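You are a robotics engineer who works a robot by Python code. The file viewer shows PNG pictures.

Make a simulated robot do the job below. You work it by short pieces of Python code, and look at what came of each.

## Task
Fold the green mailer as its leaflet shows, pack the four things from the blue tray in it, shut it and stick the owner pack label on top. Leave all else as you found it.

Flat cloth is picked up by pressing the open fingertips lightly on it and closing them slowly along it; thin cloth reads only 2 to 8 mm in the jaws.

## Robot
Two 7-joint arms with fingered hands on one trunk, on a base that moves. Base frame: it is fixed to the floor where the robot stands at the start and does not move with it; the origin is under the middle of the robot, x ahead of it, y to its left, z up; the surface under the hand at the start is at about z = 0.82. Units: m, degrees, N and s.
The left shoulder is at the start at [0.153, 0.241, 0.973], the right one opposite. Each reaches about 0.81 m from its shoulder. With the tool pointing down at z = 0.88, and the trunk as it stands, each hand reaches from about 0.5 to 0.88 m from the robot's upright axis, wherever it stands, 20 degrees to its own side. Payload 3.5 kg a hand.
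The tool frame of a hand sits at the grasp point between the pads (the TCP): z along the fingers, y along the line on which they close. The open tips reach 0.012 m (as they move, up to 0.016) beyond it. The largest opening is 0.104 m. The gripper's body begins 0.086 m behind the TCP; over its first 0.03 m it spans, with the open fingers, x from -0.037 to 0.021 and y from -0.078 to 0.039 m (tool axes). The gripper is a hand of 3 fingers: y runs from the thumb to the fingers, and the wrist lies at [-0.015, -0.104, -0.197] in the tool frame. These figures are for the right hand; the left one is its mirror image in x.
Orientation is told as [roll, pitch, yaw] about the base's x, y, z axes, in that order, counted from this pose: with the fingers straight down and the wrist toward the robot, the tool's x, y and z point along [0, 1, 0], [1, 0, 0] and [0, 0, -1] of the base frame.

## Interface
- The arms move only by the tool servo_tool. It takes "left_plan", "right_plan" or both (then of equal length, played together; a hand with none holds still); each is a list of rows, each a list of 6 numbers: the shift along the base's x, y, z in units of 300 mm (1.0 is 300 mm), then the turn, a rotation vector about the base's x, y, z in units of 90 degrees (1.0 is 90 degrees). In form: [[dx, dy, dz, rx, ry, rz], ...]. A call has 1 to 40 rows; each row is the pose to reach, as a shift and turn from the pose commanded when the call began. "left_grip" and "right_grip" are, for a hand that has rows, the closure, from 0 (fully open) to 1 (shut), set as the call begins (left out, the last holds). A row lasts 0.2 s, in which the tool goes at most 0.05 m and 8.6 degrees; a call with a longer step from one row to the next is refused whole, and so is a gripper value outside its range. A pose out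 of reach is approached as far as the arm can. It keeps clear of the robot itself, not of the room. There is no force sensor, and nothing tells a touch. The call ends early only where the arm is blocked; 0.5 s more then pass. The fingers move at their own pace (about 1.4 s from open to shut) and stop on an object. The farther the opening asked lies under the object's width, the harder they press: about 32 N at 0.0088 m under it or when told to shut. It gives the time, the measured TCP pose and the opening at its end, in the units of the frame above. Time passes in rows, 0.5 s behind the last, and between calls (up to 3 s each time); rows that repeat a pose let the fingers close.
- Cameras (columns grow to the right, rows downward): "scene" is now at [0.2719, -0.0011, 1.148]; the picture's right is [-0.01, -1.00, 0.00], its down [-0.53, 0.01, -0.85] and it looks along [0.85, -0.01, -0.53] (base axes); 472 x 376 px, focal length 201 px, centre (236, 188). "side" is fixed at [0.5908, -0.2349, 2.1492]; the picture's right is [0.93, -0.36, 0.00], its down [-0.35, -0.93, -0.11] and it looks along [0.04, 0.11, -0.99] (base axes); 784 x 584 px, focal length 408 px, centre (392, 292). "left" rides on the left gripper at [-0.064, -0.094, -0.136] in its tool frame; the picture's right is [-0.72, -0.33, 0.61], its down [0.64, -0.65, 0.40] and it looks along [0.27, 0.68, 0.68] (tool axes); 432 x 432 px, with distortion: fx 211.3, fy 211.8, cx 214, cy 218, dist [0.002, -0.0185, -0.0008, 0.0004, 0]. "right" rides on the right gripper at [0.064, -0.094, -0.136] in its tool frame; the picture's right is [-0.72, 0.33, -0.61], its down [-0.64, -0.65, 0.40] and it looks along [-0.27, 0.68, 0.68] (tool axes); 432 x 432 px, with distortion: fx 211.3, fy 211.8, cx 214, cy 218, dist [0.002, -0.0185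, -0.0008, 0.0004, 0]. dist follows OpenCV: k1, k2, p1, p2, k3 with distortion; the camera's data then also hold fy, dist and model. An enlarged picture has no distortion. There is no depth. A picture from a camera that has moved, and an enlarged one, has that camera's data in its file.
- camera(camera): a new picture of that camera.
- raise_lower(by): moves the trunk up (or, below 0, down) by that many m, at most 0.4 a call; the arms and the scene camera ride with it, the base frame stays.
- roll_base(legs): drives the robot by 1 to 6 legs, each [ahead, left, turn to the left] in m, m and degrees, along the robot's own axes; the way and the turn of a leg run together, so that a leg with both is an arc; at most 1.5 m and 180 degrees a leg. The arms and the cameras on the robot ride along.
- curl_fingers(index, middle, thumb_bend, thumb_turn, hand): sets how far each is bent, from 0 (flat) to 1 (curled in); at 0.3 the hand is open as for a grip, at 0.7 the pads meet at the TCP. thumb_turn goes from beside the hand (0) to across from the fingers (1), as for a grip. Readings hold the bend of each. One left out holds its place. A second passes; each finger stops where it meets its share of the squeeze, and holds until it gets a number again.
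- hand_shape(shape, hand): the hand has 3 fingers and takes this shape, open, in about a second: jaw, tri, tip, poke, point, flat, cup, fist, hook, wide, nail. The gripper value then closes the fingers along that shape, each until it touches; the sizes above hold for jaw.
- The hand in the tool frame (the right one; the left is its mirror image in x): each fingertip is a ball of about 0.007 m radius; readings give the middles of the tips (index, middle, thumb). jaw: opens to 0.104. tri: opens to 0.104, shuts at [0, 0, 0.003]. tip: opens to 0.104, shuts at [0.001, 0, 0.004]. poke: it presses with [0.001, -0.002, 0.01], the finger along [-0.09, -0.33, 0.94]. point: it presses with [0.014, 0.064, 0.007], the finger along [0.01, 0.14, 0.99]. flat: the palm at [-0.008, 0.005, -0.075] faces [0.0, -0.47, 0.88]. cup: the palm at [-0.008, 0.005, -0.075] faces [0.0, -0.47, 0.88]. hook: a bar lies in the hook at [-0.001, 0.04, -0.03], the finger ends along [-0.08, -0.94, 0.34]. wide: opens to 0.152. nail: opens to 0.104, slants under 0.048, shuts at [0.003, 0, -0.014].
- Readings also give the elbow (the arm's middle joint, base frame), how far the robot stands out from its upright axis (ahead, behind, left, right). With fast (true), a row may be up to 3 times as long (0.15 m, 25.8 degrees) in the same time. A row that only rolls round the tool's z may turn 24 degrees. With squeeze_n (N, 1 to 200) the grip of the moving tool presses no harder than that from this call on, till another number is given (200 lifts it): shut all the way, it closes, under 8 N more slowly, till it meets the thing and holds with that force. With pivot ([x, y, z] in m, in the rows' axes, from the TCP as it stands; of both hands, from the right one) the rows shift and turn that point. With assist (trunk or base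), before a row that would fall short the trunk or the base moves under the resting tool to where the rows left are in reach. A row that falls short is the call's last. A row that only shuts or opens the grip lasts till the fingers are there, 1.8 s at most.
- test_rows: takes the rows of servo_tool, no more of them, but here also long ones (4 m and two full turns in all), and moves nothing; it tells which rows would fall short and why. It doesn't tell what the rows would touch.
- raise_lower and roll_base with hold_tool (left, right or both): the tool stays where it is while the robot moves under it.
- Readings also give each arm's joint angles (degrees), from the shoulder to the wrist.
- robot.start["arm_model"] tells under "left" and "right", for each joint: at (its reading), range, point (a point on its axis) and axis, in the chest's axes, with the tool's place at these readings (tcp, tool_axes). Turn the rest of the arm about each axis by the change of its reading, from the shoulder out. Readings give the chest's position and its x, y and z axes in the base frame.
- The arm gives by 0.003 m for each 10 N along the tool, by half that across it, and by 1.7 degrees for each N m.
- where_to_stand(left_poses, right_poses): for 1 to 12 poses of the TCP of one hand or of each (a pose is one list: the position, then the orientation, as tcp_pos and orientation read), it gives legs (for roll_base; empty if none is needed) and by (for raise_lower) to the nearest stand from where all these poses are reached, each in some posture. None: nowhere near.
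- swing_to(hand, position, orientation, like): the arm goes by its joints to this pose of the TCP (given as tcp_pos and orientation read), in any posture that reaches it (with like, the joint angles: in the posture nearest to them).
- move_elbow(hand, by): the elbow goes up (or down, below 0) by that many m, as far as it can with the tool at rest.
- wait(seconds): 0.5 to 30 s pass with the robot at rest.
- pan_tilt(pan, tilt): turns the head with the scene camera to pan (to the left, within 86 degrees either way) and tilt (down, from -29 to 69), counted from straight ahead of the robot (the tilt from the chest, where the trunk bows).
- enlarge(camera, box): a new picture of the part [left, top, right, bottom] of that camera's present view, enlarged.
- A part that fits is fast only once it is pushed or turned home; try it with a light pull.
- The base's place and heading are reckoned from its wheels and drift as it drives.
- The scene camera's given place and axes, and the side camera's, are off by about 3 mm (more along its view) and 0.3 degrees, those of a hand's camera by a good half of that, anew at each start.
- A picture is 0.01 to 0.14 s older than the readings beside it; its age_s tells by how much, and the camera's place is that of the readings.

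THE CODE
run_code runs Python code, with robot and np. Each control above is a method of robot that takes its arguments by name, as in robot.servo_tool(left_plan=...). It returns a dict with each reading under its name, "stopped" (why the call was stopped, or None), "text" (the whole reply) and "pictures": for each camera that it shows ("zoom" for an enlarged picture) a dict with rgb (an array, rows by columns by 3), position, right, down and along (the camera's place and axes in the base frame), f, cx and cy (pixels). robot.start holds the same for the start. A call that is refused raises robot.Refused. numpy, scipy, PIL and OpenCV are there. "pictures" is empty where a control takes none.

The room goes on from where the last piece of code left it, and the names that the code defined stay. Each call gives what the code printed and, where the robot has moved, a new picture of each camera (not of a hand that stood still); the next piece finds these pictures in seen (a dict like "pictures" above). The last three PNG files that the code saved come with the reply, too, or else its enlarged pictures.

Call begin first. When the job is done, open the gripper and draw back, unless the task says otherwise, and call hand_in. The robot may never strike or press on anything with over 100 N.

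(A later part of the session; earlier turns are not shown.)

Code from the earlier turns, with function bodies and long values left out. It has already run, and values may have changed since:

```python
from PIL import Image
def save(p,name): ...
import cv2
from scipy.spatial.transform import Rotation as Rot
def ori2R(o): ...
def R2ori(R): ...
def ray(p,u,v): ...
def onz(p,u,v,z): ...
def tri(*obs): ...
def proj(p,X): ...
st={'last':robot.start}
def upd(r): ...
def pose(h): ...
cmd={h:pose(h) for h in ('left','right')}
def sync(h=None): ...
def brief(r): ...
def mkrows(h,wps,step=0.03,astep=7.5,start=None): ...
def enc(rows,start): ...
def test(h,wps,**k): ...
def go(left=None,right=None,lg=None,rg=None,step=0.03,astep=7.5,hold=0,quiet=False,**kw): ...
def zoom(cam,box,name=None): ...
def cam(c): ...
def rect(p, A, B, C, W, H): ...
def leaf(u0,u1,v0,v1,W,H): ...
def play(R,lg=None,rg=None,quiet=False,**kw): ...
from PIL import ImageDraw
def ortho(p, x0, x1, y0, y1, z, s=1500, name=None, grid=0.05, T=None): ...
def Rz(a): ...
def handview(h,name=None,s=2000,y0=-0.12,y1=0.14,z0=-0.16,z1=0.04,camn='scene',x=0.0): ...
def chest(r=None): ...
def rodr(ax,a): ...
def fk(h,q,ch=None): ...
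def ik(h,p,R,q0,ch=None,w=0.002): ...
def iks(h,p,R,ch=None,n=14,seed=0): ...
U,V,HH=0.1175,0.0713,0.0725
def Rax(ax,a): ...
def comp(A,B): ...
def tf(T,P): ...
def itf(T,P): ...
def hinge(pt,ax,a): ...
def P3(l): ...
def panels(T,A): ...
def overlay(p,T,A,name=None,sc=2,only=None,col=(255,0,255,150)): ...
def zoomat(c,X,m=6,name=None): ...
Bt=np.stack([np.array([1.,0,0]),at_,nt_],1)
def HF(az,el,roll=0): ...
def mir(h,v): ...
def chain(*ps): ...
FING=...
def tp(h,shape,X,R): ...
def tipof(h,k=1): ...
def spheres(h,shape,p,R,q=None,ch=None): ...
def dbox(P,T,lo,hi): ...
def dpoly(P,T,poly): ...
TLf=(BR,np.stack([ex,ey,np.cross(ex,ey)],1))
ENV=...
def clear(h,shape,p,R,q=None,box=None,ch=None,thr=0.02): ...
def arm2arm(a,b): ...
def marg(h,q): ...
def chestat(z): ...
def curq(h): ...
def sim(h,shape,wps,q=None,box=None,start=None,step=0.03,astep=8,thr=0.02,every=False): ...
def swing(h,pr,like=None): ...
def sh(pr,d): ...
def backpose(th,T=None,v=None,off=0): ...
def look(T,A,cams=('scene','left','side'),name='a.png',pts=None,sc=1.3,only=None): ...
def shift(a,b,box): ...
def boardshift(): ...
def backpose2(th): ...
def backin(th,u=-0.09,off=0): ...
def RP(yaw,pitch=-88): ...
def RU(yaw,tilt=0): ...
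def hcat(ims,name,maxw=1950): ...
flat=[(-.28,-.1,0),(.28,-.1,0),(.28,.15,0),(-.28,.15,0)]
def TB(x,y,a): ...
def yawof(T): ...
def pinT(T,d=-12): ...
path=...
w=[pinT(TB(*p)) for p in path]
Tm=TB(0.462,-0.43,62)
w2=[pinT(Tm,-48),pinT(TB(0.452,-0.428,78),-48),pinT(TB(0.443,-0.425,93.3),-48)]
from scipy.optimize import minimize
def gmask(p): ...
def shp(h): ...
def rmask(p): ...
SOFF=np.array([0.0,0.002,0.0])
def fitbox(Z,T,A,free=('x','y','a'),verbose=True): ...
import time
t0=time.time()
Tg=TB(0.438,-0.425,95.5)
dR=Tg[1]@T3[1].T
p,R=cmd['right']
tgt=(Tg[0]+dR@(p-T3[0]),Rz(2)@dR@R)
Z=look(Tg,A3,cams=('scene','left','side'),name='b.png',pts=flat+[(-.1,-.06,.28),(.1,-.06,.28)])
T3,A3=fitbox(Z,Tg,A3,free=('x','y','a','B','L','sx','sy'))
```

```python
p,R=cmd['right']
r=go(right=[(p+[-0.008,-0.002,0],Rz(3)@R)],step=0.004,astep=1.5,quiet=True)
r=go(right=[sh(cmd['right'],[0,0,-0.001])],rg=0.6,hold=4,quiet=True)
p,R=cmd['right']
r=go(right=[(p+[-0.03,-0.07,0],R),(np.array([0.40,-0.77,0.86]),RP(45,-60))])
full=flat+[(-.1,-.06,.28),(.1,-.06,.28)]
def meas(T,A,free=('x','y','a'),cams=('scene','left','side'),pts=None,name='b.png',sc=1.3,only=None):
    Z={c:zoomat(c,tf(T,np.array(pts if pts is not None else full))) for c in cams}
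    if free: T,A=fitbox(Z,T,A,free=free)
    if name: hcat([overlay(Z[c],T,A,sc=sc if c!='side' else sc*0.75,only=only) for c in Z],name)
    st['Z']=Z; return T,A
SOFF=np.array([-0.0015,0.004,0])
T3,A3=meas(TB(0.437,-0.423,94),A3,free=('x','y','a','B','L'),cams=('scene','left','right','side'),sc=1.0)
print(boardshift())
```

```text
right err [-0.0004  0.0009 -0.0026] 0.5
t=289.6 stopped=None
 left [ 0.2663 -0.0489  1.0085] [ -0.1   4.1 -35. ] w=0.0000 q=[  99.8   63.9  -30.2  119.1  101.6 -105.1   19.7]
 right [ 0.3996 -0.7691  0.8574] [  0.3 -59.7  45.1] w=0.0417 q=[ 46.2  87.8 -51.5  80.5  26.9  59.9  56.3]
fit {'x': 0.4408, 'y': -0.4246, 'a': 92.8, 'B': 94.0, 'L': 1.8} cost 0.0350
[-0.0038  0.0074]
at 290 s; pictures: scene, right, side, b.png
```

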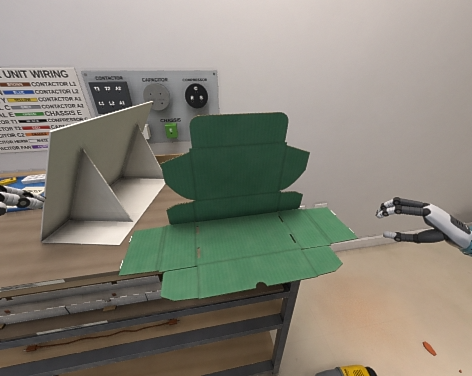

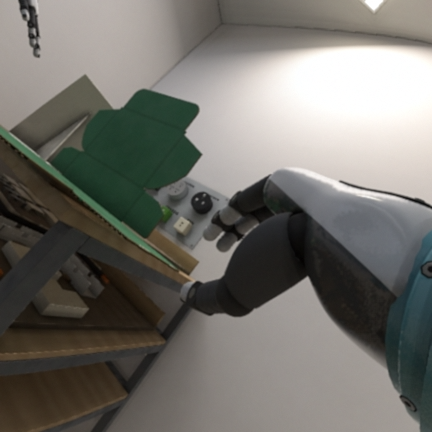

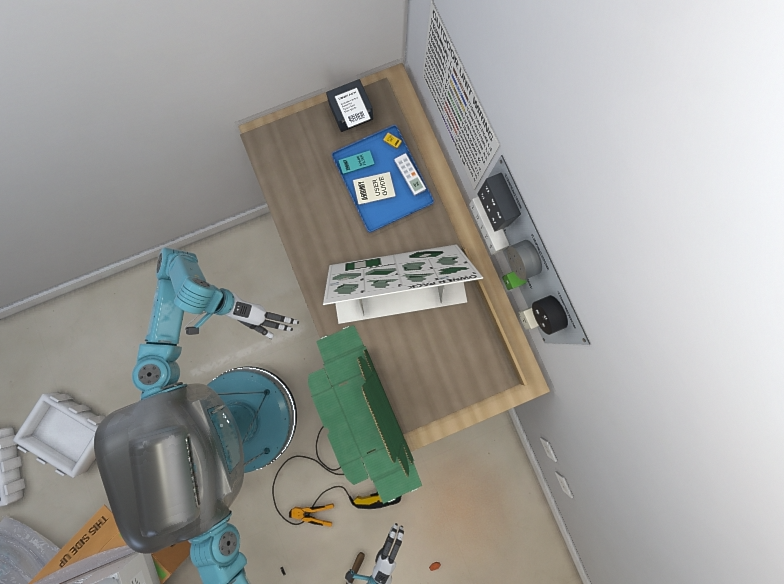

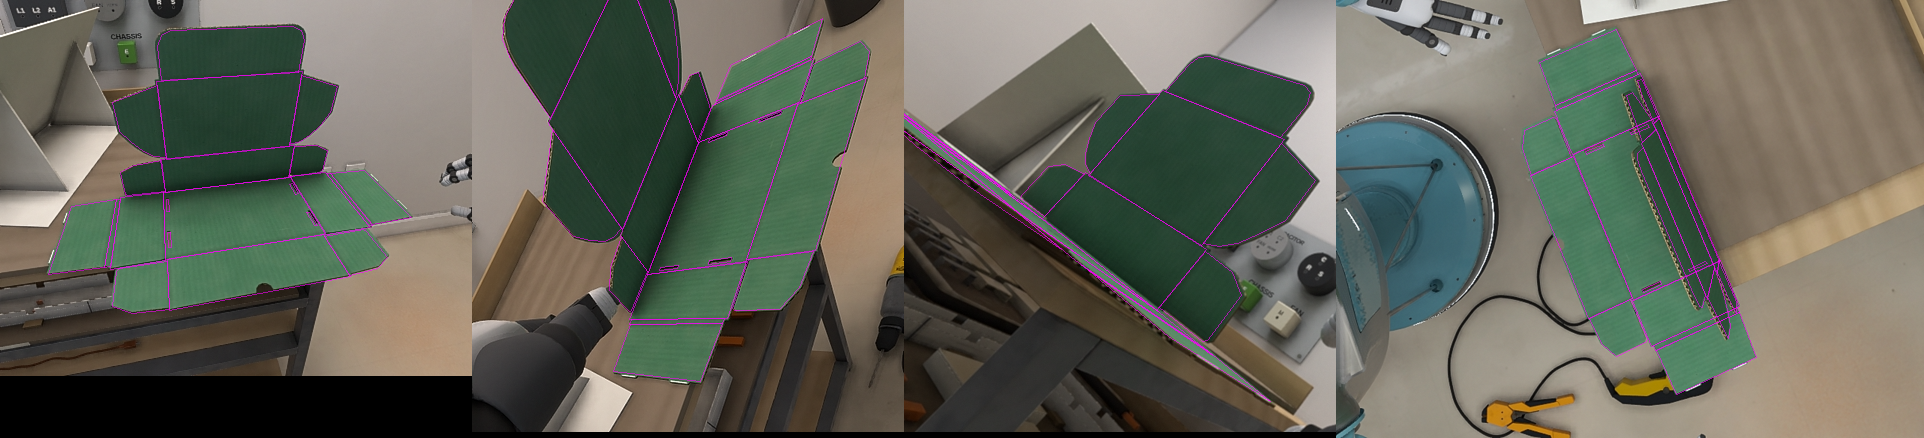

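```python
TT=(np.array([0.391,-0.584,0.]),Rz(1.3))
ENV['board']=(TT,(0,0.055,0.8),(0.54,1.17,0.832)); ENV['table']=((np.array([0.394,-0.592,0.]),Rz(1.3)),(0,0,0),(0.61,1.24,0.818))
TLf=(TLf[0]+[-0.003,0.004,0],TLf[1]); ENV['leaflet']=(TLf,)+ENV['leaflet'][1:]
def cp(h,shape,T,A,pan,uv,side,R,off=0):
    Tk=panels(T,A)[pan][0]; return tp(h,shape,tf(Tk,[uv[0],uv[1],side*(0.0085+off)]),R)
def wd(A,**k): d=dict(A); d.update(k); return d
holdL=cp('left','flat',T3,{},'base',(0.025,-0.025),1,HF(-30,62,0),-0.0005)
def frontpose(th,off=0): return cp('right','flat',T3,{'F':th},'F',(-0.035,V+0.054),-1,HF(np.interp(th,[0,60,125],[55,45,35]),np.interp(th,[0,60,125],[-12,0,22]),0),off)
for z in (1.01,1.09):
    ch=chestat(z); print(z,'L',iks('left',*holdL,ch,n=5)[:2])
    for th in (0,60,125): print('  R',th,iks('right',*frontpose(th),ch,n=5)[:2])
for th in (0,30,60,90,125,135): print(th,clear('right','flat',*frontpose(th),box=(T3,wd(A3,F=th))),clear('left','flat',*holdL,box=(T3,wd(A3,F=th))),arm2arm(spheres('right','flat',*frontpose(th)),spheres('left','flat',*holdL)))
```

```text
1.01 L [(21.0, array([ 138.,   -2., -114.,   68.,  123.,  -75.,   29.]), array([ 0.22, -0.13,  1.13])), (2.0, array([ 102.,   -5.,  -56.,   68., -116.,  113., -149.]), array([ 0.25, -0.14,  0.98]))]
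  R 0 [(14.0, array([  81.,   85., -107.,  130.,   61.,   22.,   -6.]), array([ 0.02, -0.87,  0.97])), (14.0, array([ -4.,  29.,  13., 130., -86.,  51., 121.]), array([-0.11, -0.73,  0.75]))]
  R 60 []
  R 125 []
1.09 L [(18.0, array([ 122.,   -5., -118.,   60.,  118.,  -69.,   26.]), array([ 0.21, -0.14,  1.16])), (3.0, array([  82.,  -13.,  -40.,   60., -145.,  112., -165.]), array([ 0.2 , -0.18,  0.99]))]
  R 0 [(32.0, array([ -4.,  31.,   1., 112., -75.,  44., 101.]), array([-0.11, -0.74,  0.83])), (32.0, array([  1.,  53., -19., 112., -42.,  24.,  79.]), array([-0.07, -0.81,  0.9 ]))]
  R 60 [(10.0, array([ 42.,  80., -64., 134., -16., -13.,  78.]), array([-0.01, -0.87,  1.02])), (10.0, array([ 43.,  80., -65., 134., -17., -13.,  79.]), array([-0.01, -0.87,  1.02]))]
  R 125 [(9.0, array([ 102.,   69., -102.,  135.,   45.,  -45.,   50.]), array([ 0.08, -0.85,  1.07])), (9.0, array([  39.,   53.,  -27.,  135., -131.,   72., -158.]), array([ 0.05, -0.81,  0.92]))]
0 {'F': 0} {'table': 16, 'board': 2, 'base': 0} 107
30 {'F': 0} {'table': 16, 'board': 2, 'base': 0} 92
60 {'F': 0} {'table': 16, 'board': 2, 'base': 0} 71
90 {'F': 0} {'table': 16, 'board': 2, 'base': 0} 47
125 {'F': 0} {'table': 16, 'board': 2, 'base': 0, 'F': -6} 24
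135 {'F': 0} {'table': 16, 'board': 2, 'base': 0, 'F': -1} 21
at 290 s; pictures: none, as the robot has not moved
```

```python
def HN(az,el,nd):
    az,el=np.radians([az,el]); a=np.array([np.cos(el)*np.cos(az),np.cos(el)*np.sin(az),-np.sin(el)])
    n=np.array(nd,float); n=n-a*(a@n); n/=np.linalg.norm(n)
    return np.stack([np.cross(a,n),a,n],1)@Bt.T
r=upd(robot.hand_shape(shape='flat',hand='right'))
r=upd(robot.raise_lower(by=0.10)); sync()
r=upd(robot.roll_base(legs=[[0,0,-10]])); sync(); brief(r); print(r['robot x, y, heading'],r['chest position'])
r=upd(robot.pan_tilt(pan=0,tilt=38))
T3,A3=meas(T3,A3,free=('x','y','a','B','L','sx','sy'),cams=('scene','left','right','side'),name=None)
holdL=cp('left','flat',T3,{},'base',(0.03,-0.028),1,HN(-40,62,[-1,0,-0.3]),-0.0005)
print('L',iks('left',*holdL,n=5)[:2])
for th in (0,60,125): print('  R',th,iks('right',*frontpose(th),n=5)[:2])
for th in (0,90,125,135): print(th,clear('left','flat',*holdL,box=(T3,wd(A3,F=th)),thr=0.03),arm2arm(spheres('right','flat',*frontpose(th)),spheres('left','flat',*holdL)))
```

```text
t=293.5 stopped=None
 left [ 0.3132 -0.1308  1.1075] [  0.1   3.7 -45.2] w=0.0000 q=[  90.9   56.6  -28.7  111.9   93.7 -108.    15.2]
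 right [ 0.3174 -0.8642  0.9575] [  0.2 -60.   34.9] w=0.0962 q=[ 38.7  76.6 -37.5  71.4   9.5  57.5  68.8]
[-0.1801, -0.343, -8.6] [-0.1009, -0.3547, 1.1088]
fit {'x': 0.4409, 'y': -0.4258, 'a': 92.8, 'B': 94.2, 'L': 2.5, 'sx': -0.0013, 'sy': 0.0053} cost 0.0347
L [(26.0, array([ 120.,   18., -121.,   76.,  125.,  -57.,   48.]), array([ 0.25, -0.1 ,  1.18])), (24.0, array([  86.,   19.,  -64.,   76., -101.,   91., -125.]), array([ 0.25, -0.09,  1.03]))]
  R 0 [(44.0, array([ 12.,  28., -17., 100., -77.,  45., 100.]), array([-0.11, -0.73,  0.84])), (44.0, array([ 23.,  44., -40., 100., -50.,  27.,  85.]), array([-0.08, -0.8 ,  0.88]))]
  R 60 [(22.0, array([ 51.,  61., -70., 122.,  32., -15.,  26.]), array([-0.04, -0.86,  0.98])), (22.0, array([  12.,   25.,  -11.,  122., -119.,   54.,  147.]), array([-0.11, -0.72,  0.83]))]
  R 125 [(22.0, array([ 105.,   48., -109.,  122.,   45.,  -38.,   53.]), array([ 0.07, -0.83,  1.1 ])), (19.0, array([  65.,   46.,  -62.,  122., -132.,   60., -153.]), array([ 0.04, -0.82,  0.98]))]
0 {'table': 16, 'board': 2, 'base': 0, 'T': 23} 137
90 {'table': 16, 'board': 2, 'base': 0, 'T': 23} 73
125 {'table': 16, 'board': 2, 'base': 0, 'F': 23, 'T': 23} 47
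135 {'table': 16, 'board': 2, 'base': 0, 'F': 20, 'T': 23} 43
at 295 s; pictures: scene, right, left, side, 276_zoom.png, 278_zoom.png, 280_zoom.png
```

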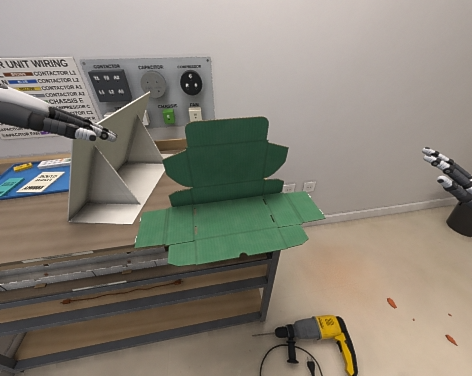

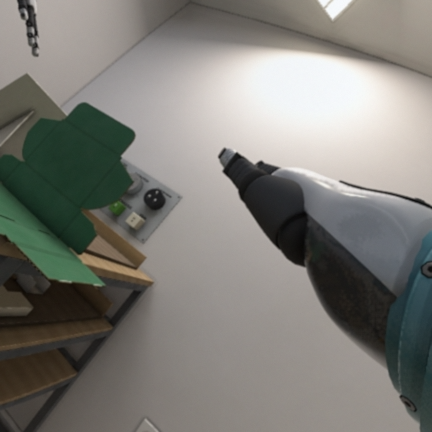

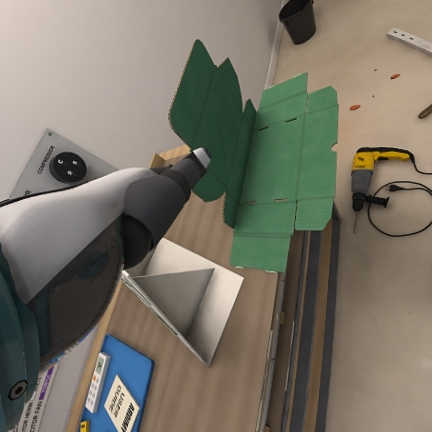

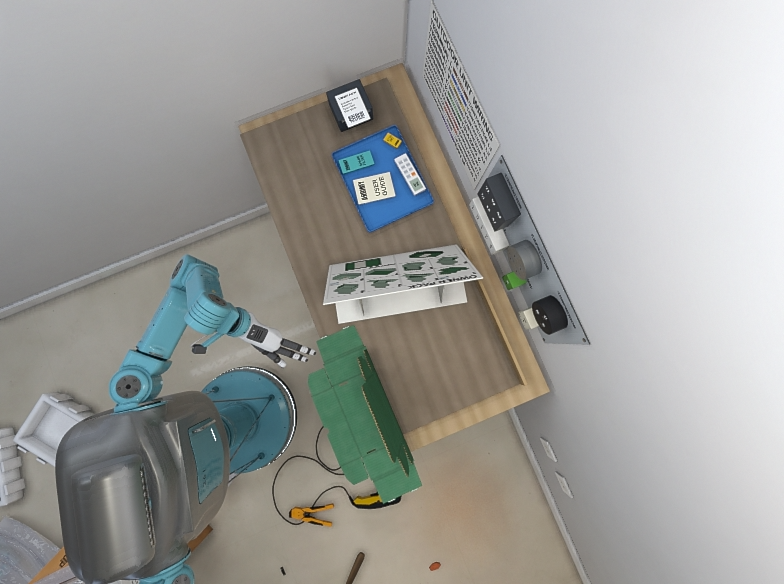

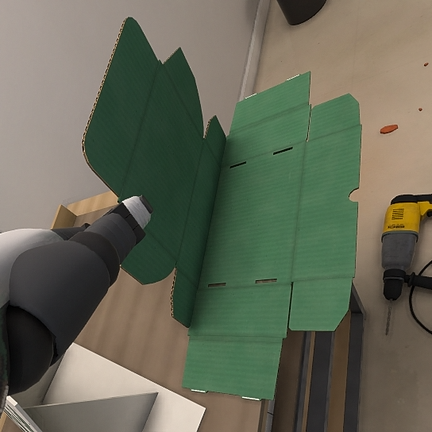

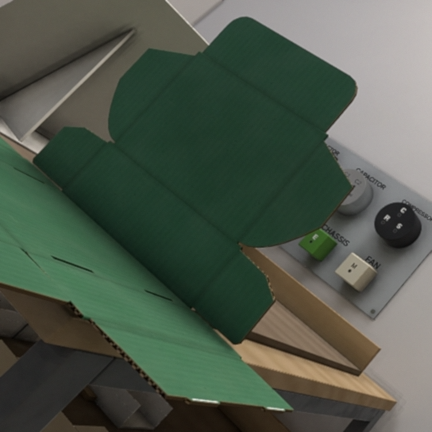

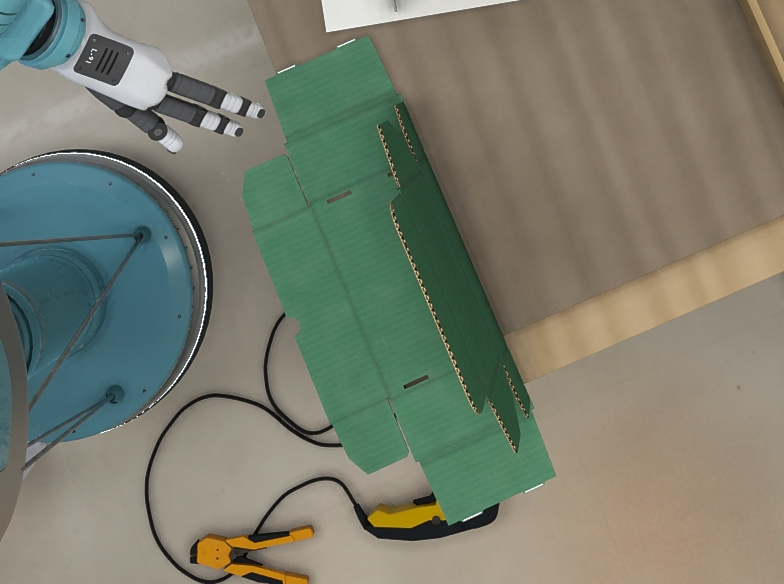

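```python
def tst(h,wps):
    rows=mkrows(h,wps)
    if len(rows)>40: rows=[rows[int(i)] for i in np.linspace(0,len(rows)-1,40)]
    t=robot.test_rows(**{h+'_plan':enc(rows,cmd[h])})['text']
    ok='every row is in reach' in t
    if not ok: print(t.split('\n')[0])
    return ok
def chk(h,wps,box=None,allow=(),minc=4,shape=None,thr=0.02):
    shape=shape or shp(h); q=curq(h); worst={}; o='left' if h=='right' else 'right'; So=spheres(o,shp(o),*pose(o),curq(o)); aa=999
    rows=mkrows(h,wps,0.015,5)
    for i,(p,R) in enumerate(rows):
        q,e=ik(h,p,R,q); c=clear(h,shape,p,R,q if e<1 else None,box,thr=thr); aa=min(aa,arm2arm(spheres(h,shape,p,R,q if e<1 else None),So))
        for k,v in c.items(): worst[k]=min(worst.get(k,999),v)
    bad={k:v for k,v in worst.items() if v<minc and k not in allow}
    ok=tst(h,wps); print(h,'clear',worst,'arms',aa,'reach',ok)
    if bad or not ok or aa<3: raise RuntimeError('check failed %s'%bad)
def mv(h,wps,box=None,allow=(),minc=4,shape=None,**kw):
    chk(h,wps,box,allow,minc,shape); kw.setdefault('quiet',True); return go(**{h:wps},**kw)
def press(h,pr,depth=0.004):
    go(**{h:[sh(pr,[0,0,0.002])]},step=0.01,quiet=True)
    r=go(**{h:[sh(pr,[0,0,-depth])]},step=0.003,quiet=True)
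    print(h,'pressed: tip',tipof(h),'rot err %.1f'%np.degrees(Rot.from_matrix(pose(h)[1]@cmd[h][1].T).magnitude()))
bx=(T3,A3)
mv('left',[tp('left','flat',[0.42,-0.36,0.98],holdL[1]),sh(holdL,[0,0,0.02])],bx)
press('left',holdL)
f0=frontpose(0)
mv('right',[sh(frontpose(0),[-0.05,-0.20,-0.04]),sh(f0,[-0.02,-0.03,-0.03]),frontpose(0,0.006)],bx)
print(tst('right',[frontpose(t) for t in range(0,126,5)])); brief(st['last'])
```

```text
left clear {'base': 20} arms 365 reach True
left err [-0.0012  0.0027  0.0013] 0.2
left err [-0.0022  0.0007  0.0029] 0.7
left pressed: tip [ 0.465  -0.3948  0.8399] rot err 0.7
right clear {'F': 6} arms 139 reach True
right err [0.0006 0.0016 0.0037] 0.4
True
t=303.6 stopped=None
 left [ 0.369  -0.3821  0.887 ] [-20.2  33.4 -16.8] w=0.0000 q=[ 89.4  21.1 -70.1  77.7  82.1 -86.7  56.8]
 right [ 0.2728 -0.5112  0.7351] [ -0.3 -43.1  54.9] w=0.0962 q=[ 36.2  51.3 -61.1  99.1 -16.4  20.4  59.1]
at 304 s; pictures: scene, right, left, side
```

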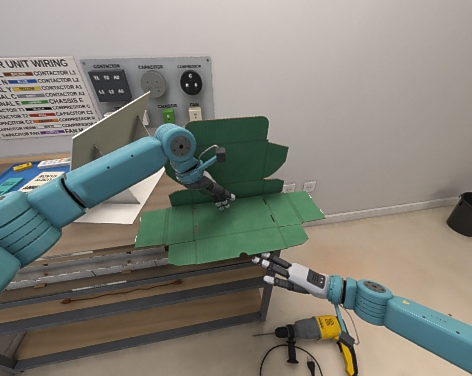

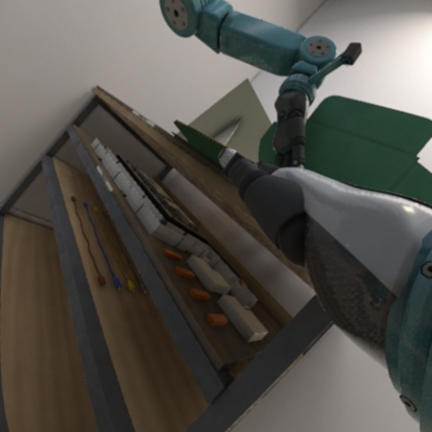

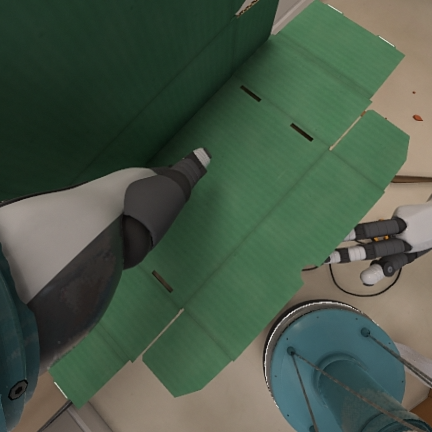

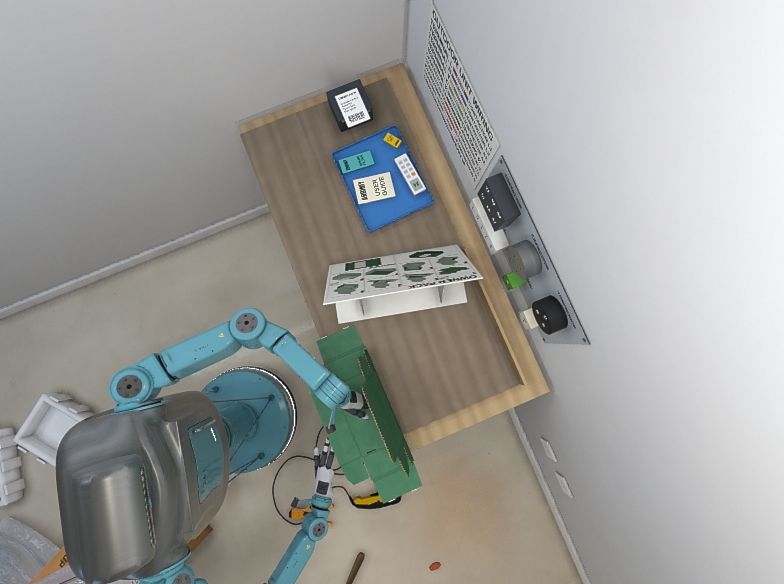

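```python
go(left=[sh(holdL,[0,0,-0.006])],step=0.003,quiet=True)
r=go(right=[frontpose(t) for t in range(0,46,5)],step=0.012)
base_pts=[(-.19,-.08,0),(.19,-.08,0),(.19,.15,0),(-.19,.15,0),(-.19,.1,.08),(.19,.1,.08),(-.19,-.08,.08),(.19,-.08,.08)]
T_,A_f=meas(T3,wd(A3,F=45),free=None,pts=base_pts,cams=('scene','left','right'))
```

```text
left err [-0.0007 -0.      0.0049] 1.3
t=306.5 stopped=None
 left [ 0.3702 -0.3832  0.8901] [-20.1  31.6 -16.5] w=0.0000 q=[ 89.4  21.7 -70.   79.3  81.  -85.8  57.6]
 right [ 0.2653 -0.5157  0.7891] [ -0.1 -33.8  47.7] w=0.0962 q=[ 60.2  62.2 -84.2 119.4 -12.3  -5.5  70.3]
at 306 s; pictures: scene, right, side, b.png
```

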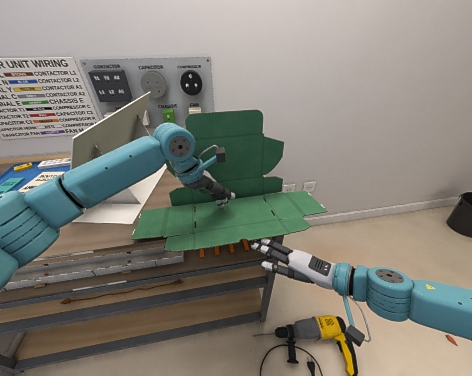

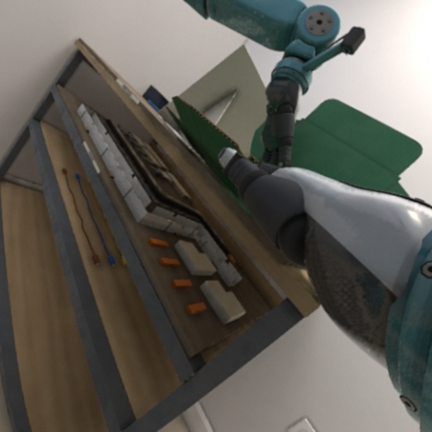

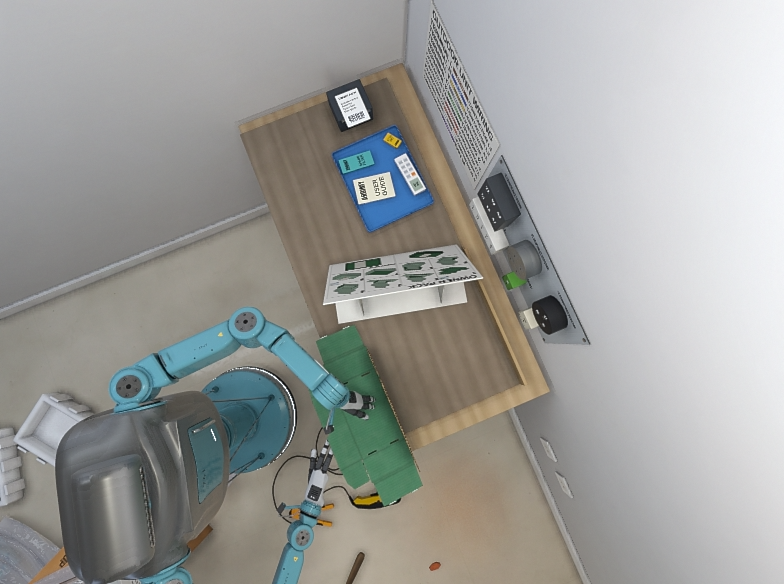

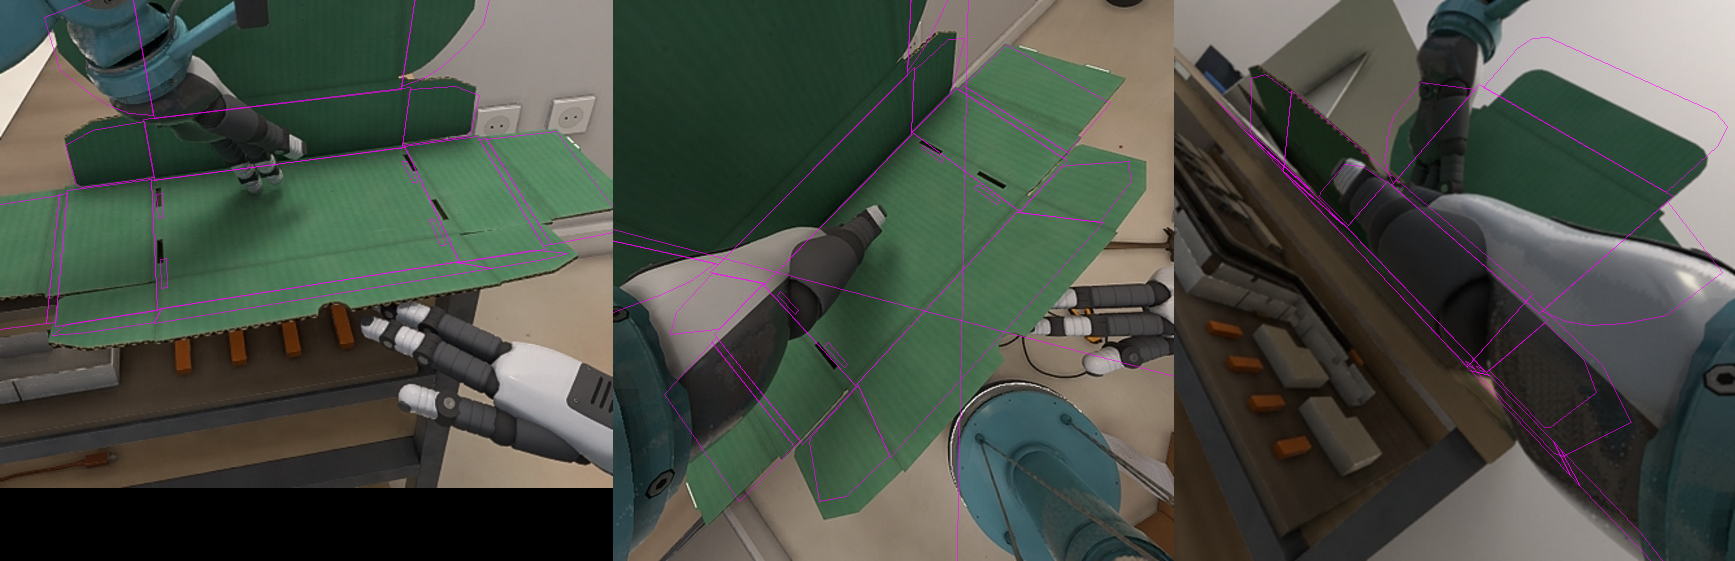

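```python
go(right=[frontpose(t) for t in range(40,-1,-10)]+[frontpose(0,0.012)],step=0.012,quiet=True)
go(left=[sh(holdL,[0,0,0.015])],step=0.008,quiet=True)
T3,A3=meas(T3,wd(A3,F=0),free=('x','y','a','F','B'),name=None)
holdL1=cp('left','flat',T3,{},'base',(0.0,0.036),1,HN(-70,65,[-1,0,0]),-0.0005)
for th in (80,90,100,110): print(th,clear('left','flat',*holdL1,box=(T3,wd(A3,F=th)),thr=0.03),arm2arm(spheres('right','flat',*frontpose(th)),spheres('left','flat',*holdL1)))
mv('left',[sh(holdL1,[0,0,0.015])],(T3,A3))
press('left',holdL1,0.007)
r=go(right=[frontpose(t) for t in range(0,46,5)],step=0.012)
T_,A_f=meas(T3,wd(A3,F=45),free=None,pts=base_pts,cams=('scene','left','right'))
```

```text
fit {'x': 0.4413, 'y': -0.4253, 'a': 92.8, 'F': 4.1, 'B': 93.7} cost 0.0125
80 {'table': 16, 'board': 2, 'base': 0, 'F': 27, 'T': 26} 35
90 {'table': 16, 'board': 2, 'base': 0, 'F': 16, 'T': 26} 27
100 {'table': 16, 'board': 2, 'base': 0, 'F': 5, 'T': 26} 20
110 {'table': 16, 'board': 2, 'base': 0, 'F': -1, 'T': 26} 15
left clear {'board': 16, 'base': 14} arms 90 reach True
left err [-0.0011  0.0007  0.0053] 2.0
left pressed: tip [ 0.403  -0.4274  0.8423] rot err 2.0
t=315.3 stopped=None
 left [ 0.3224 -0.4086  0.9062] [-34.4  42.9 -25.8] w=0.0000 q=[ 86.   19.6 -65.9  77.8  92.3 -88.2  60. ]
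 right [ 0.2664 -0.5159  0.788 ] [ -0.1 -33.5  47.6] w=0.0962 q=[ 60.2  61.8 -84.4 118.8 -12.6  -5.4  70.6]
at 315 s; pictures: scene, left, side, b.png
```

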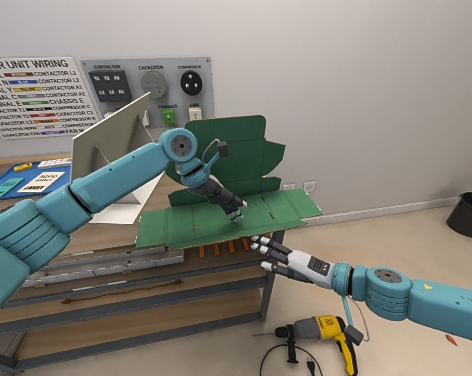

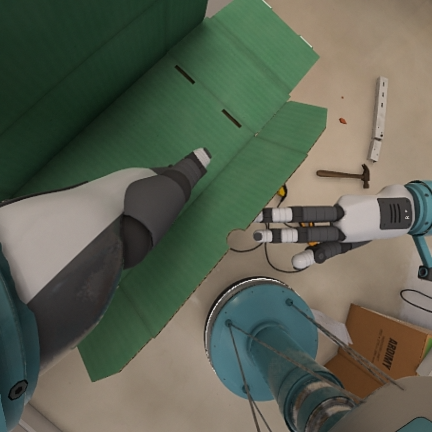

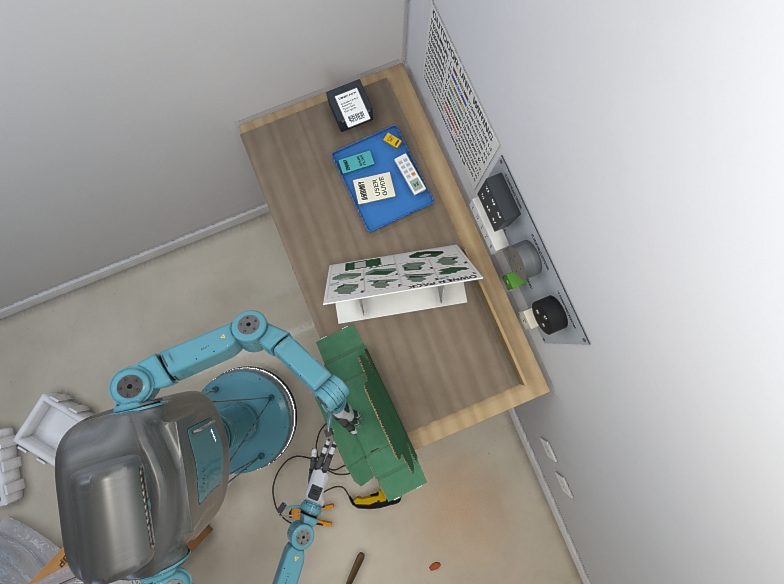

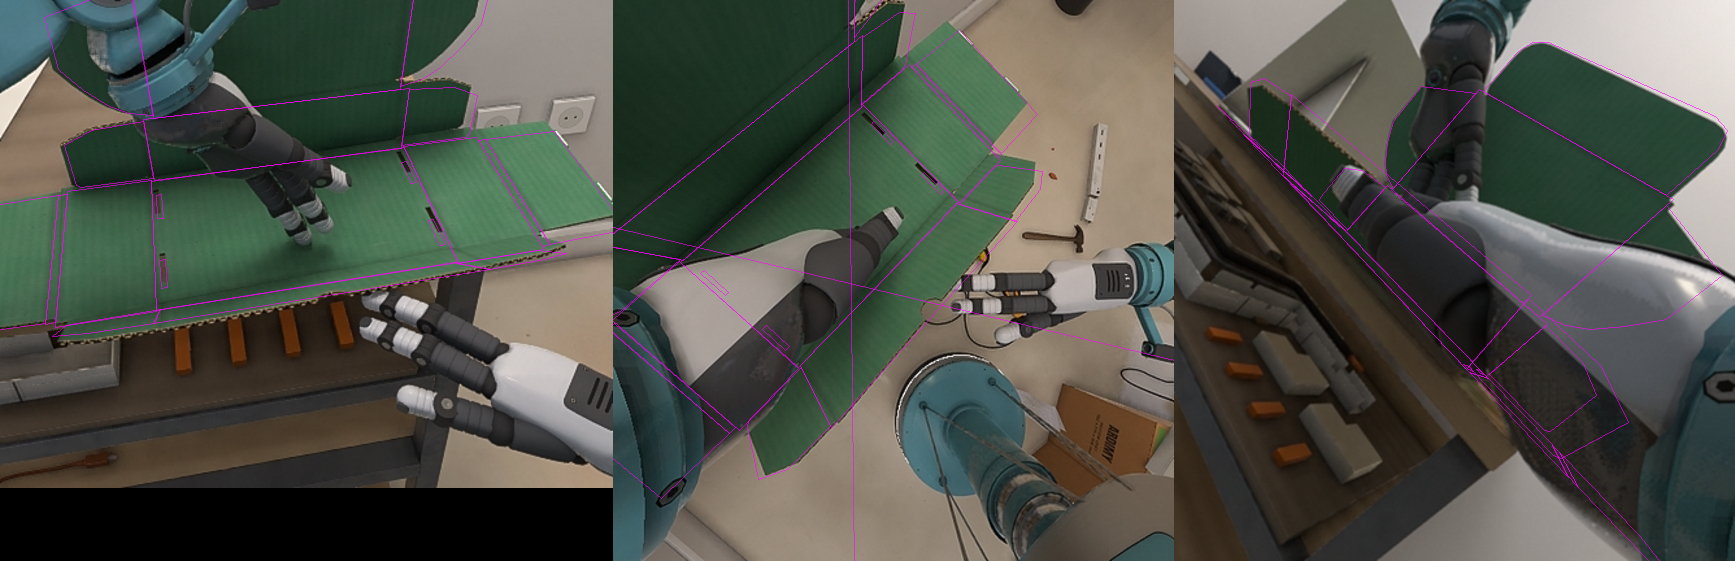

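```python
def frontpose(th,off=0,u=-0.025): return cp('right','flat',T3,{'F':th},'F',(u,V+0.053),-1,HF(np.interp(th,[0,60,125],[55,45,35]),np.interp(th,[0,60,125],[-12,0,22]),0),off)
r=go(right=[frontpose(t) for t in range(50,97,5)],step=0.012,hold=2)
T4,A4=meas(T3,wd(A3,F=92),free=None,pts=base_pts,cams=('scene','left','right'),name='a.png')
r=go(right=[frontpose(t) for t in range(90,29,-10)],step=0.015,quiet=True)
T4,A4=meas(T3,wd(A3,F=62),free=('x','y','a','F','B'),cams=('scene','left','right','side'),sc=1.0)
print(boardshift())
```

```text
t=318.0 stopped=None
 left [ 0.3249 -0.4096  0.9068] [-34.1  42.2 -25.4] w=0.0000 q=[ 86.1  19.7 -65.8  77.8  91.8 -87.9  59.9]
 right [ 0.2871 -0.5036  0.8335] [ -0.2 -19.7  40.3] w=0.0962 q=[  98.1   54.6 -111.1  126.6   20.3  -28.4   63.9]
fit {'x': 0.4501, 'y': -0.4337, 'a': 94.9, 'F': 54.6, 'B': 97.8} cost 0.0435
[-0.0038  0.0074]
at 320 s; pictures: scene, right, left, side, a.png, b.png
```

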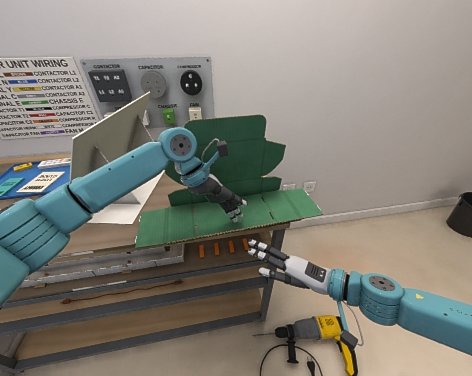

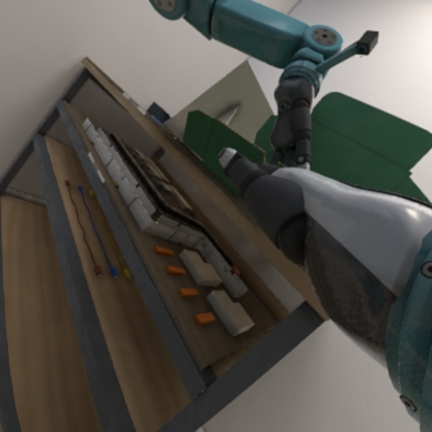

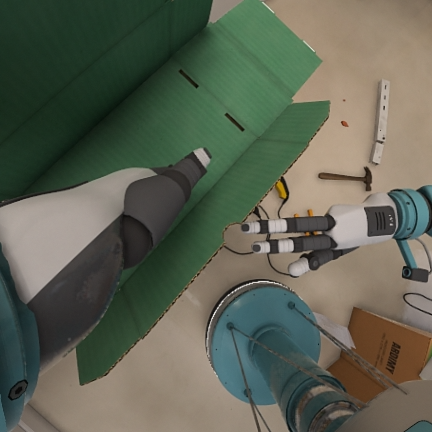

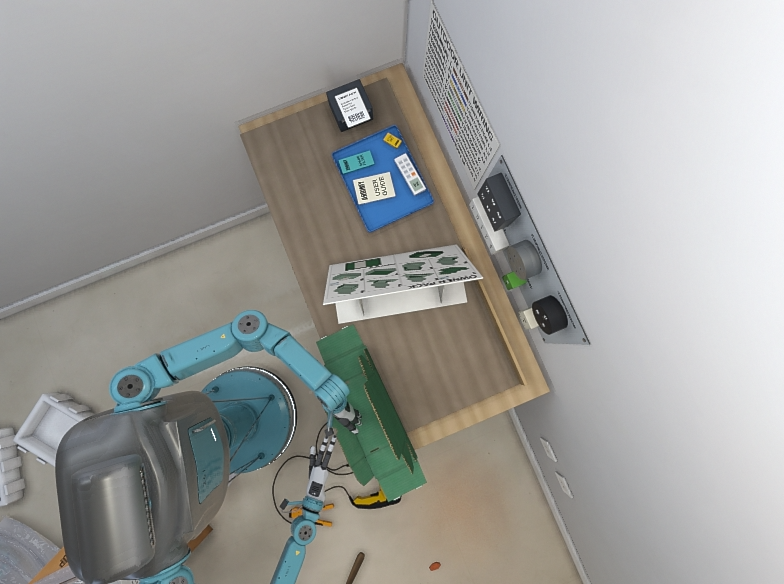

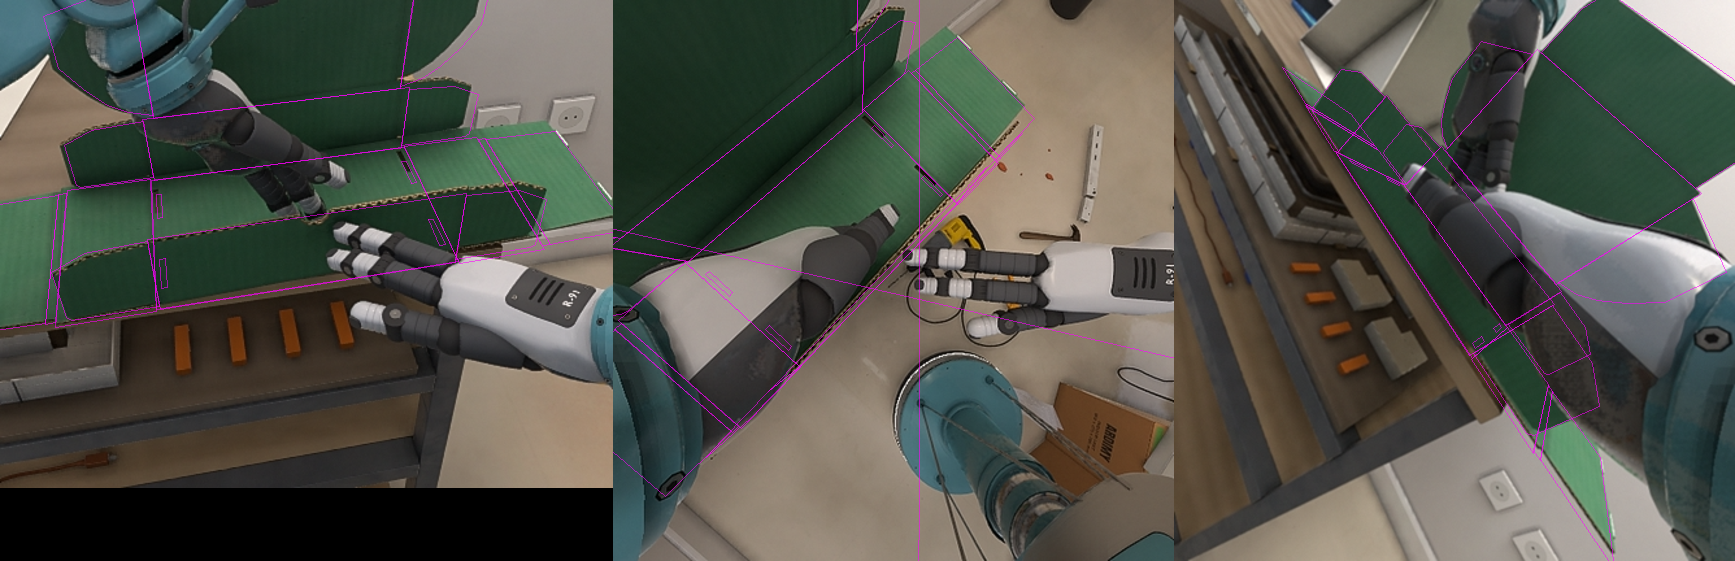

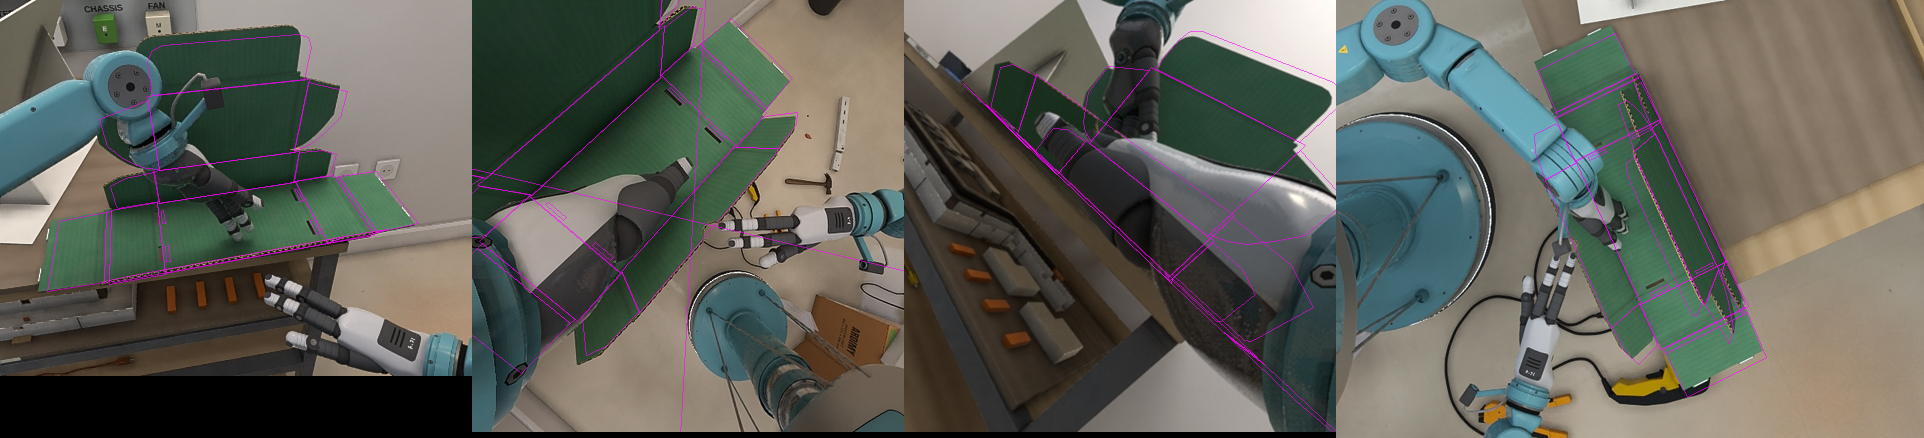

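```python
def nclip(p,Q,zn=0.03):
    z=(Q-p['position'])@p['along']-zn; o=[]
    for i in range(len(Q)):
        j=(i+1)%len(Q)
        if z[i]>=0: o.append(Q[i])
        if z[i]*z[j]<0: o.append(Q[i]+(Q[j]-Q[i])*z[i]/(z[i]-z[j]))
    return np.array(o)
def overlay(p,T,A,name=None,sc=2,only=None,col=(255,0,255,150)):
    im=Image.fromarray(np.asarray(p['rgb']).astype(np.uint8)); im=im.resize((int(im.size[0]*sc),int(im.size[1]*sc)),Image.BICUBIC)
    d=ImageDraw.Draw(im,'RGBA')
    for k,(Tk,P) in panels(T,A).items():
        if only is not None and not k.startswith(only): continue
        Q=nclip(p,tf(Tk,P))
        if len(Q)<3: continue
        m=(proj(p,Q)+0.5)*sc-0.5
        d.line([tuple(x) for x in m]+[tuple(m[0])],fill=col)
    if name: im.save(name)
    return im
def fitbox(Z,T,A,free=('x','y','a'),verbose=True):
    data=[]
    for c,p in Z.items():
        g=gmask(p); data.append((c,p,g.astype(np.float32),(~rmask(p)|g).astype(np.float32)))
    v0=dict(x=T[0][0],y=T[0][1],a=yawof(T),sx=SOFF[0],sy=SOFF[1],**A); sc={'x':0.002,'y':0.002,'a':1.,'sx':0.002,'sy':0.002}
    def un(z):
        v=dict(v0)
        for k,d in zip(free,z): v[k]=v.get(k,0)+d*sc.get(k,2.)
        return v
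    def cost(z):
        v=un(z); P=[tf(Tk,Q) for k,(Tk,Q) in panels(TB(v['x'],v['y'],v['a']),v).items() if not k.startswith('slot')]; e=0
        for c,p,g,w in data:
            m=np.zeros(g.shape,np.uint8); off=np.array([v['sx'],v['sy'],0]) if c=='side' else 0
            for Q in P:
                Q=Q+off
                if ((Q-p['position'])@p['along']).min()<0.03: Q=nclip(p,Q)
                if len(Q)<3: continue
                cv2.fillPoly(m,[np.round(proj(p,Q)*16).astype(np.int32)],255,cv2.LINE_8,4)
            e+=(np.abs(m/np.float32(255)-g)*w).sum()/g.size
        return e
    n=len(free); z=np.zeros(n)
    for s_ in (3,1.2):
        z=minimize(cost,z,method='Nelder-Mead',options=dict(initial_simplex=np.r_[[z],z+np.eye(n)*s_],xatol=0.1,fatol=1e-5,maxfev=110*n)).x
    v=un(z)
    if verbose: print('fit',{k:round(float(v[k]),4 if k in('x','y','sx','sy') else 1) for k in free},'cost %.4f'%cost(z))
    return TB(v['x'],v['y'],v['a']),{k:float(x) for k,x in v.items() if k not in('x','y','a','sx','sy')}
SOFF=np.array([-0.0013,0.005,0])
T3,A3=fitbox(st['Z'],T3,wd(A3,F=57),free=('x','y','a','F','B'))
holdL2=cp('left','flat',T3,{},'base',(-0.005,0.0),1,HN(-65,65,[-1,0,0]),-0.0005)
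for th in (110,120,130): print(th,clear('left','flat',*holdL2,box=(T3,wd(A3,F=th)),thr=0.03),arm2arm(spheres('right','flat',*frontpose(th)),spheres('left','flat',*holdL2)))
mv('left',[sh(cmd['left'],[0,0,0.022]),sh(holdL2,[0,0,0.015])],(T3,A3),allow=('base','board'))
press('left',holdL2,0.008)
r=go(right=[frontpose(t,u=-0.018) for t in list(range(45,124,6))+[124]],step=0.012,hold=4)
T4,A4=meas(T3,wd(A3,F=124),free=None,pts=base_pts,cams=('scene','left','right'),name='a.png')
r=go(right=[frontpose(t) for t in range(115,49,-10)],step=0.015,quiet=True)
T4,A4=meas(T3,wd(A3,F=88),free=('x','y','a','F','B'),cams=('scene','left','right','side'),sc=1.0)
```

```text
fit {'x': 0.449, 'y': -0.4249, 'a': 94.5, 'F': 54.2, 'B': 93.9} cost 0.0177
110 {'table': 16, 'board': 2, 'base': 0, 'F': 25, 'L': 15, 'T': -6, 'Dp': 19} 38
120 {'table': 16, 'board': 2, 'base': 0, 'F': 17, 'L': 15, 'T': -6, 'Dp': 19} 32
130 {'table': 16, 'board': 2, 'base': 0, 'F': 11, 'L': 15, 'T': -6, 'Dp': 19} 25
left clear {'table': 20, 'board': 6, 'base': 4, 'T': -8} arms 68 reach True
Traceback (most recent call last):
  File "code56", line 50, in <module>
    mv('left',[sh(cmd['left'],[0,0,0.022]),sh(holdL2,[0,0,0.015])],(T3,A3),allow=('base','board'))
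    ~~^^^^^^^^^^^^^^^^^^^^^^^^^^^^^^^^^^^^^^^^^^^^^^^^^^^^^^^^^^^^^^^^^^^^^^^^^^^^^^^^^^^^^^^^^^^^
  File "code52", line 19, in mv
    chk(h,wps,box,allow,minc,shape); kw.setdefault('quiet',True); return go(**{h:wps},**kw)
    ~~~^^^^^^^^^^^^^^^^^^^^^^^^^^^^
  File "code52", line 17, in chk
    if bad or not ok or aa<3: raise RuntimeError('check failed %s'%bad)
                              ^^^^^^^^^^^^^^^^^^^^^^^^^^^^^^^^^^^^^^^^^
RuntimeError: check failed {'T': -8}
at 320 s; pictures: scene, side
```

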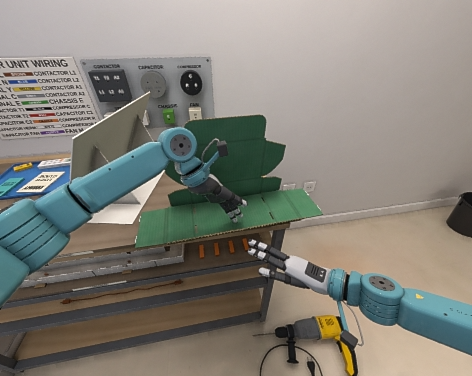

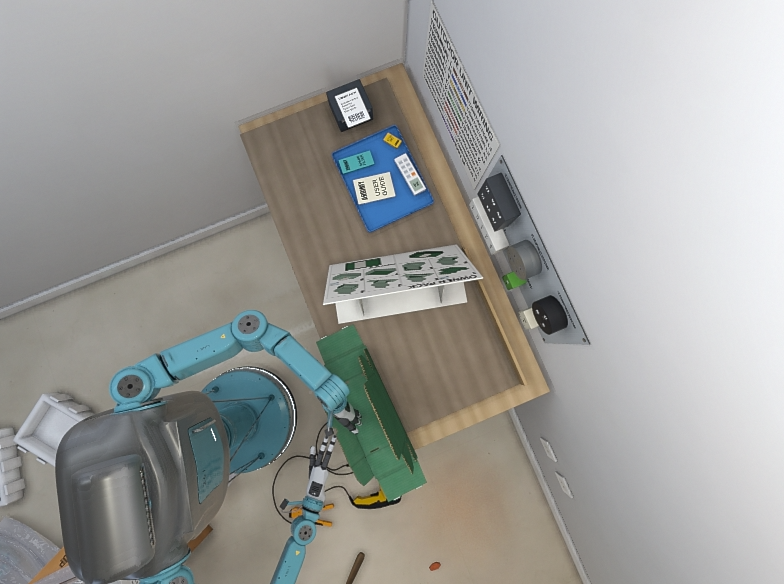

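```python
holdL2=cp('left','flat',T3,{},'base',(-0.005,-0.006),1,HN(-45,64,[-1,0,-0.2]),-0.0005)
for th in (120,130): print(th,clear('left','flat',*holdL2,box=(T3,wd(A3,F=th)),thr=0.03),arm2arm(spheres('right','flat',*frontpose(th)),spheres('left','flat',*holdL2)))
mv('left',[sh(cmd['left'],[0,0,0.022]),sh(holdL2,[0,0,0.015])],(T3,A3),allow=('base','board'))
press('left',holdL2,0.008)
r=go(right=[frontpose(t,u=-0.018) for t in list(range(45,124,6))+[124]],step=0.012,hold=4)
T4,A4=meas(T3,wd(A3,F=124),free=None,pts=base_pts,cams=('scene','left','right'),name='a.png')
r=go(right=[frontpose(t) for t in range(115,49,-10)],step=0.015,quiet=True)
T4,A4=meas(T3,wd(A3,F=88),free=('x','y','a','F','B'),cams=('scene','left','right','side'),sc=1.0)
```

```text
120 {'table': 16, 'board': 2, 'base': 0, 'F': 11, 'T': 25} 26
130 {'table': 16, 'board': 2, 'base': 0, 'F': 9, 'T': 25} 22
left clear {'table': 20, 'board': 6, 'base': 4} arms 68 reach True
left err [-0.0011 -0.002   0.0049] 1.9
left pressed: tip [ 0.4562 -0.4311  0.8416] rot err 1.9
right err [-0.0027 -0.0003  0.0015] 0.8
t=327.5 stopped=None
 left [ 0.3656 -0.4192  0.8915] [-22.3  35.2 -17.5] w=0.0000 q=[ 90.2  15.1 -71.6  71.3  83.8 -85.2  57.6]
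 right [ 0.3102 -0.4966  0.846 ] [-0.5 -9.7 35.8] w=0.0962 q=[ 115.6   41.1 -123.5  120.5   36.9  -32.1   68.4]
fit {'x': 0.4538, 'y': -0.4261, 'a': 94.5, 'F': 81.7, 'B': 93.9} cost 0.0151
at 329 s; pictures: scene, right, left, side, a.png, b.png
```

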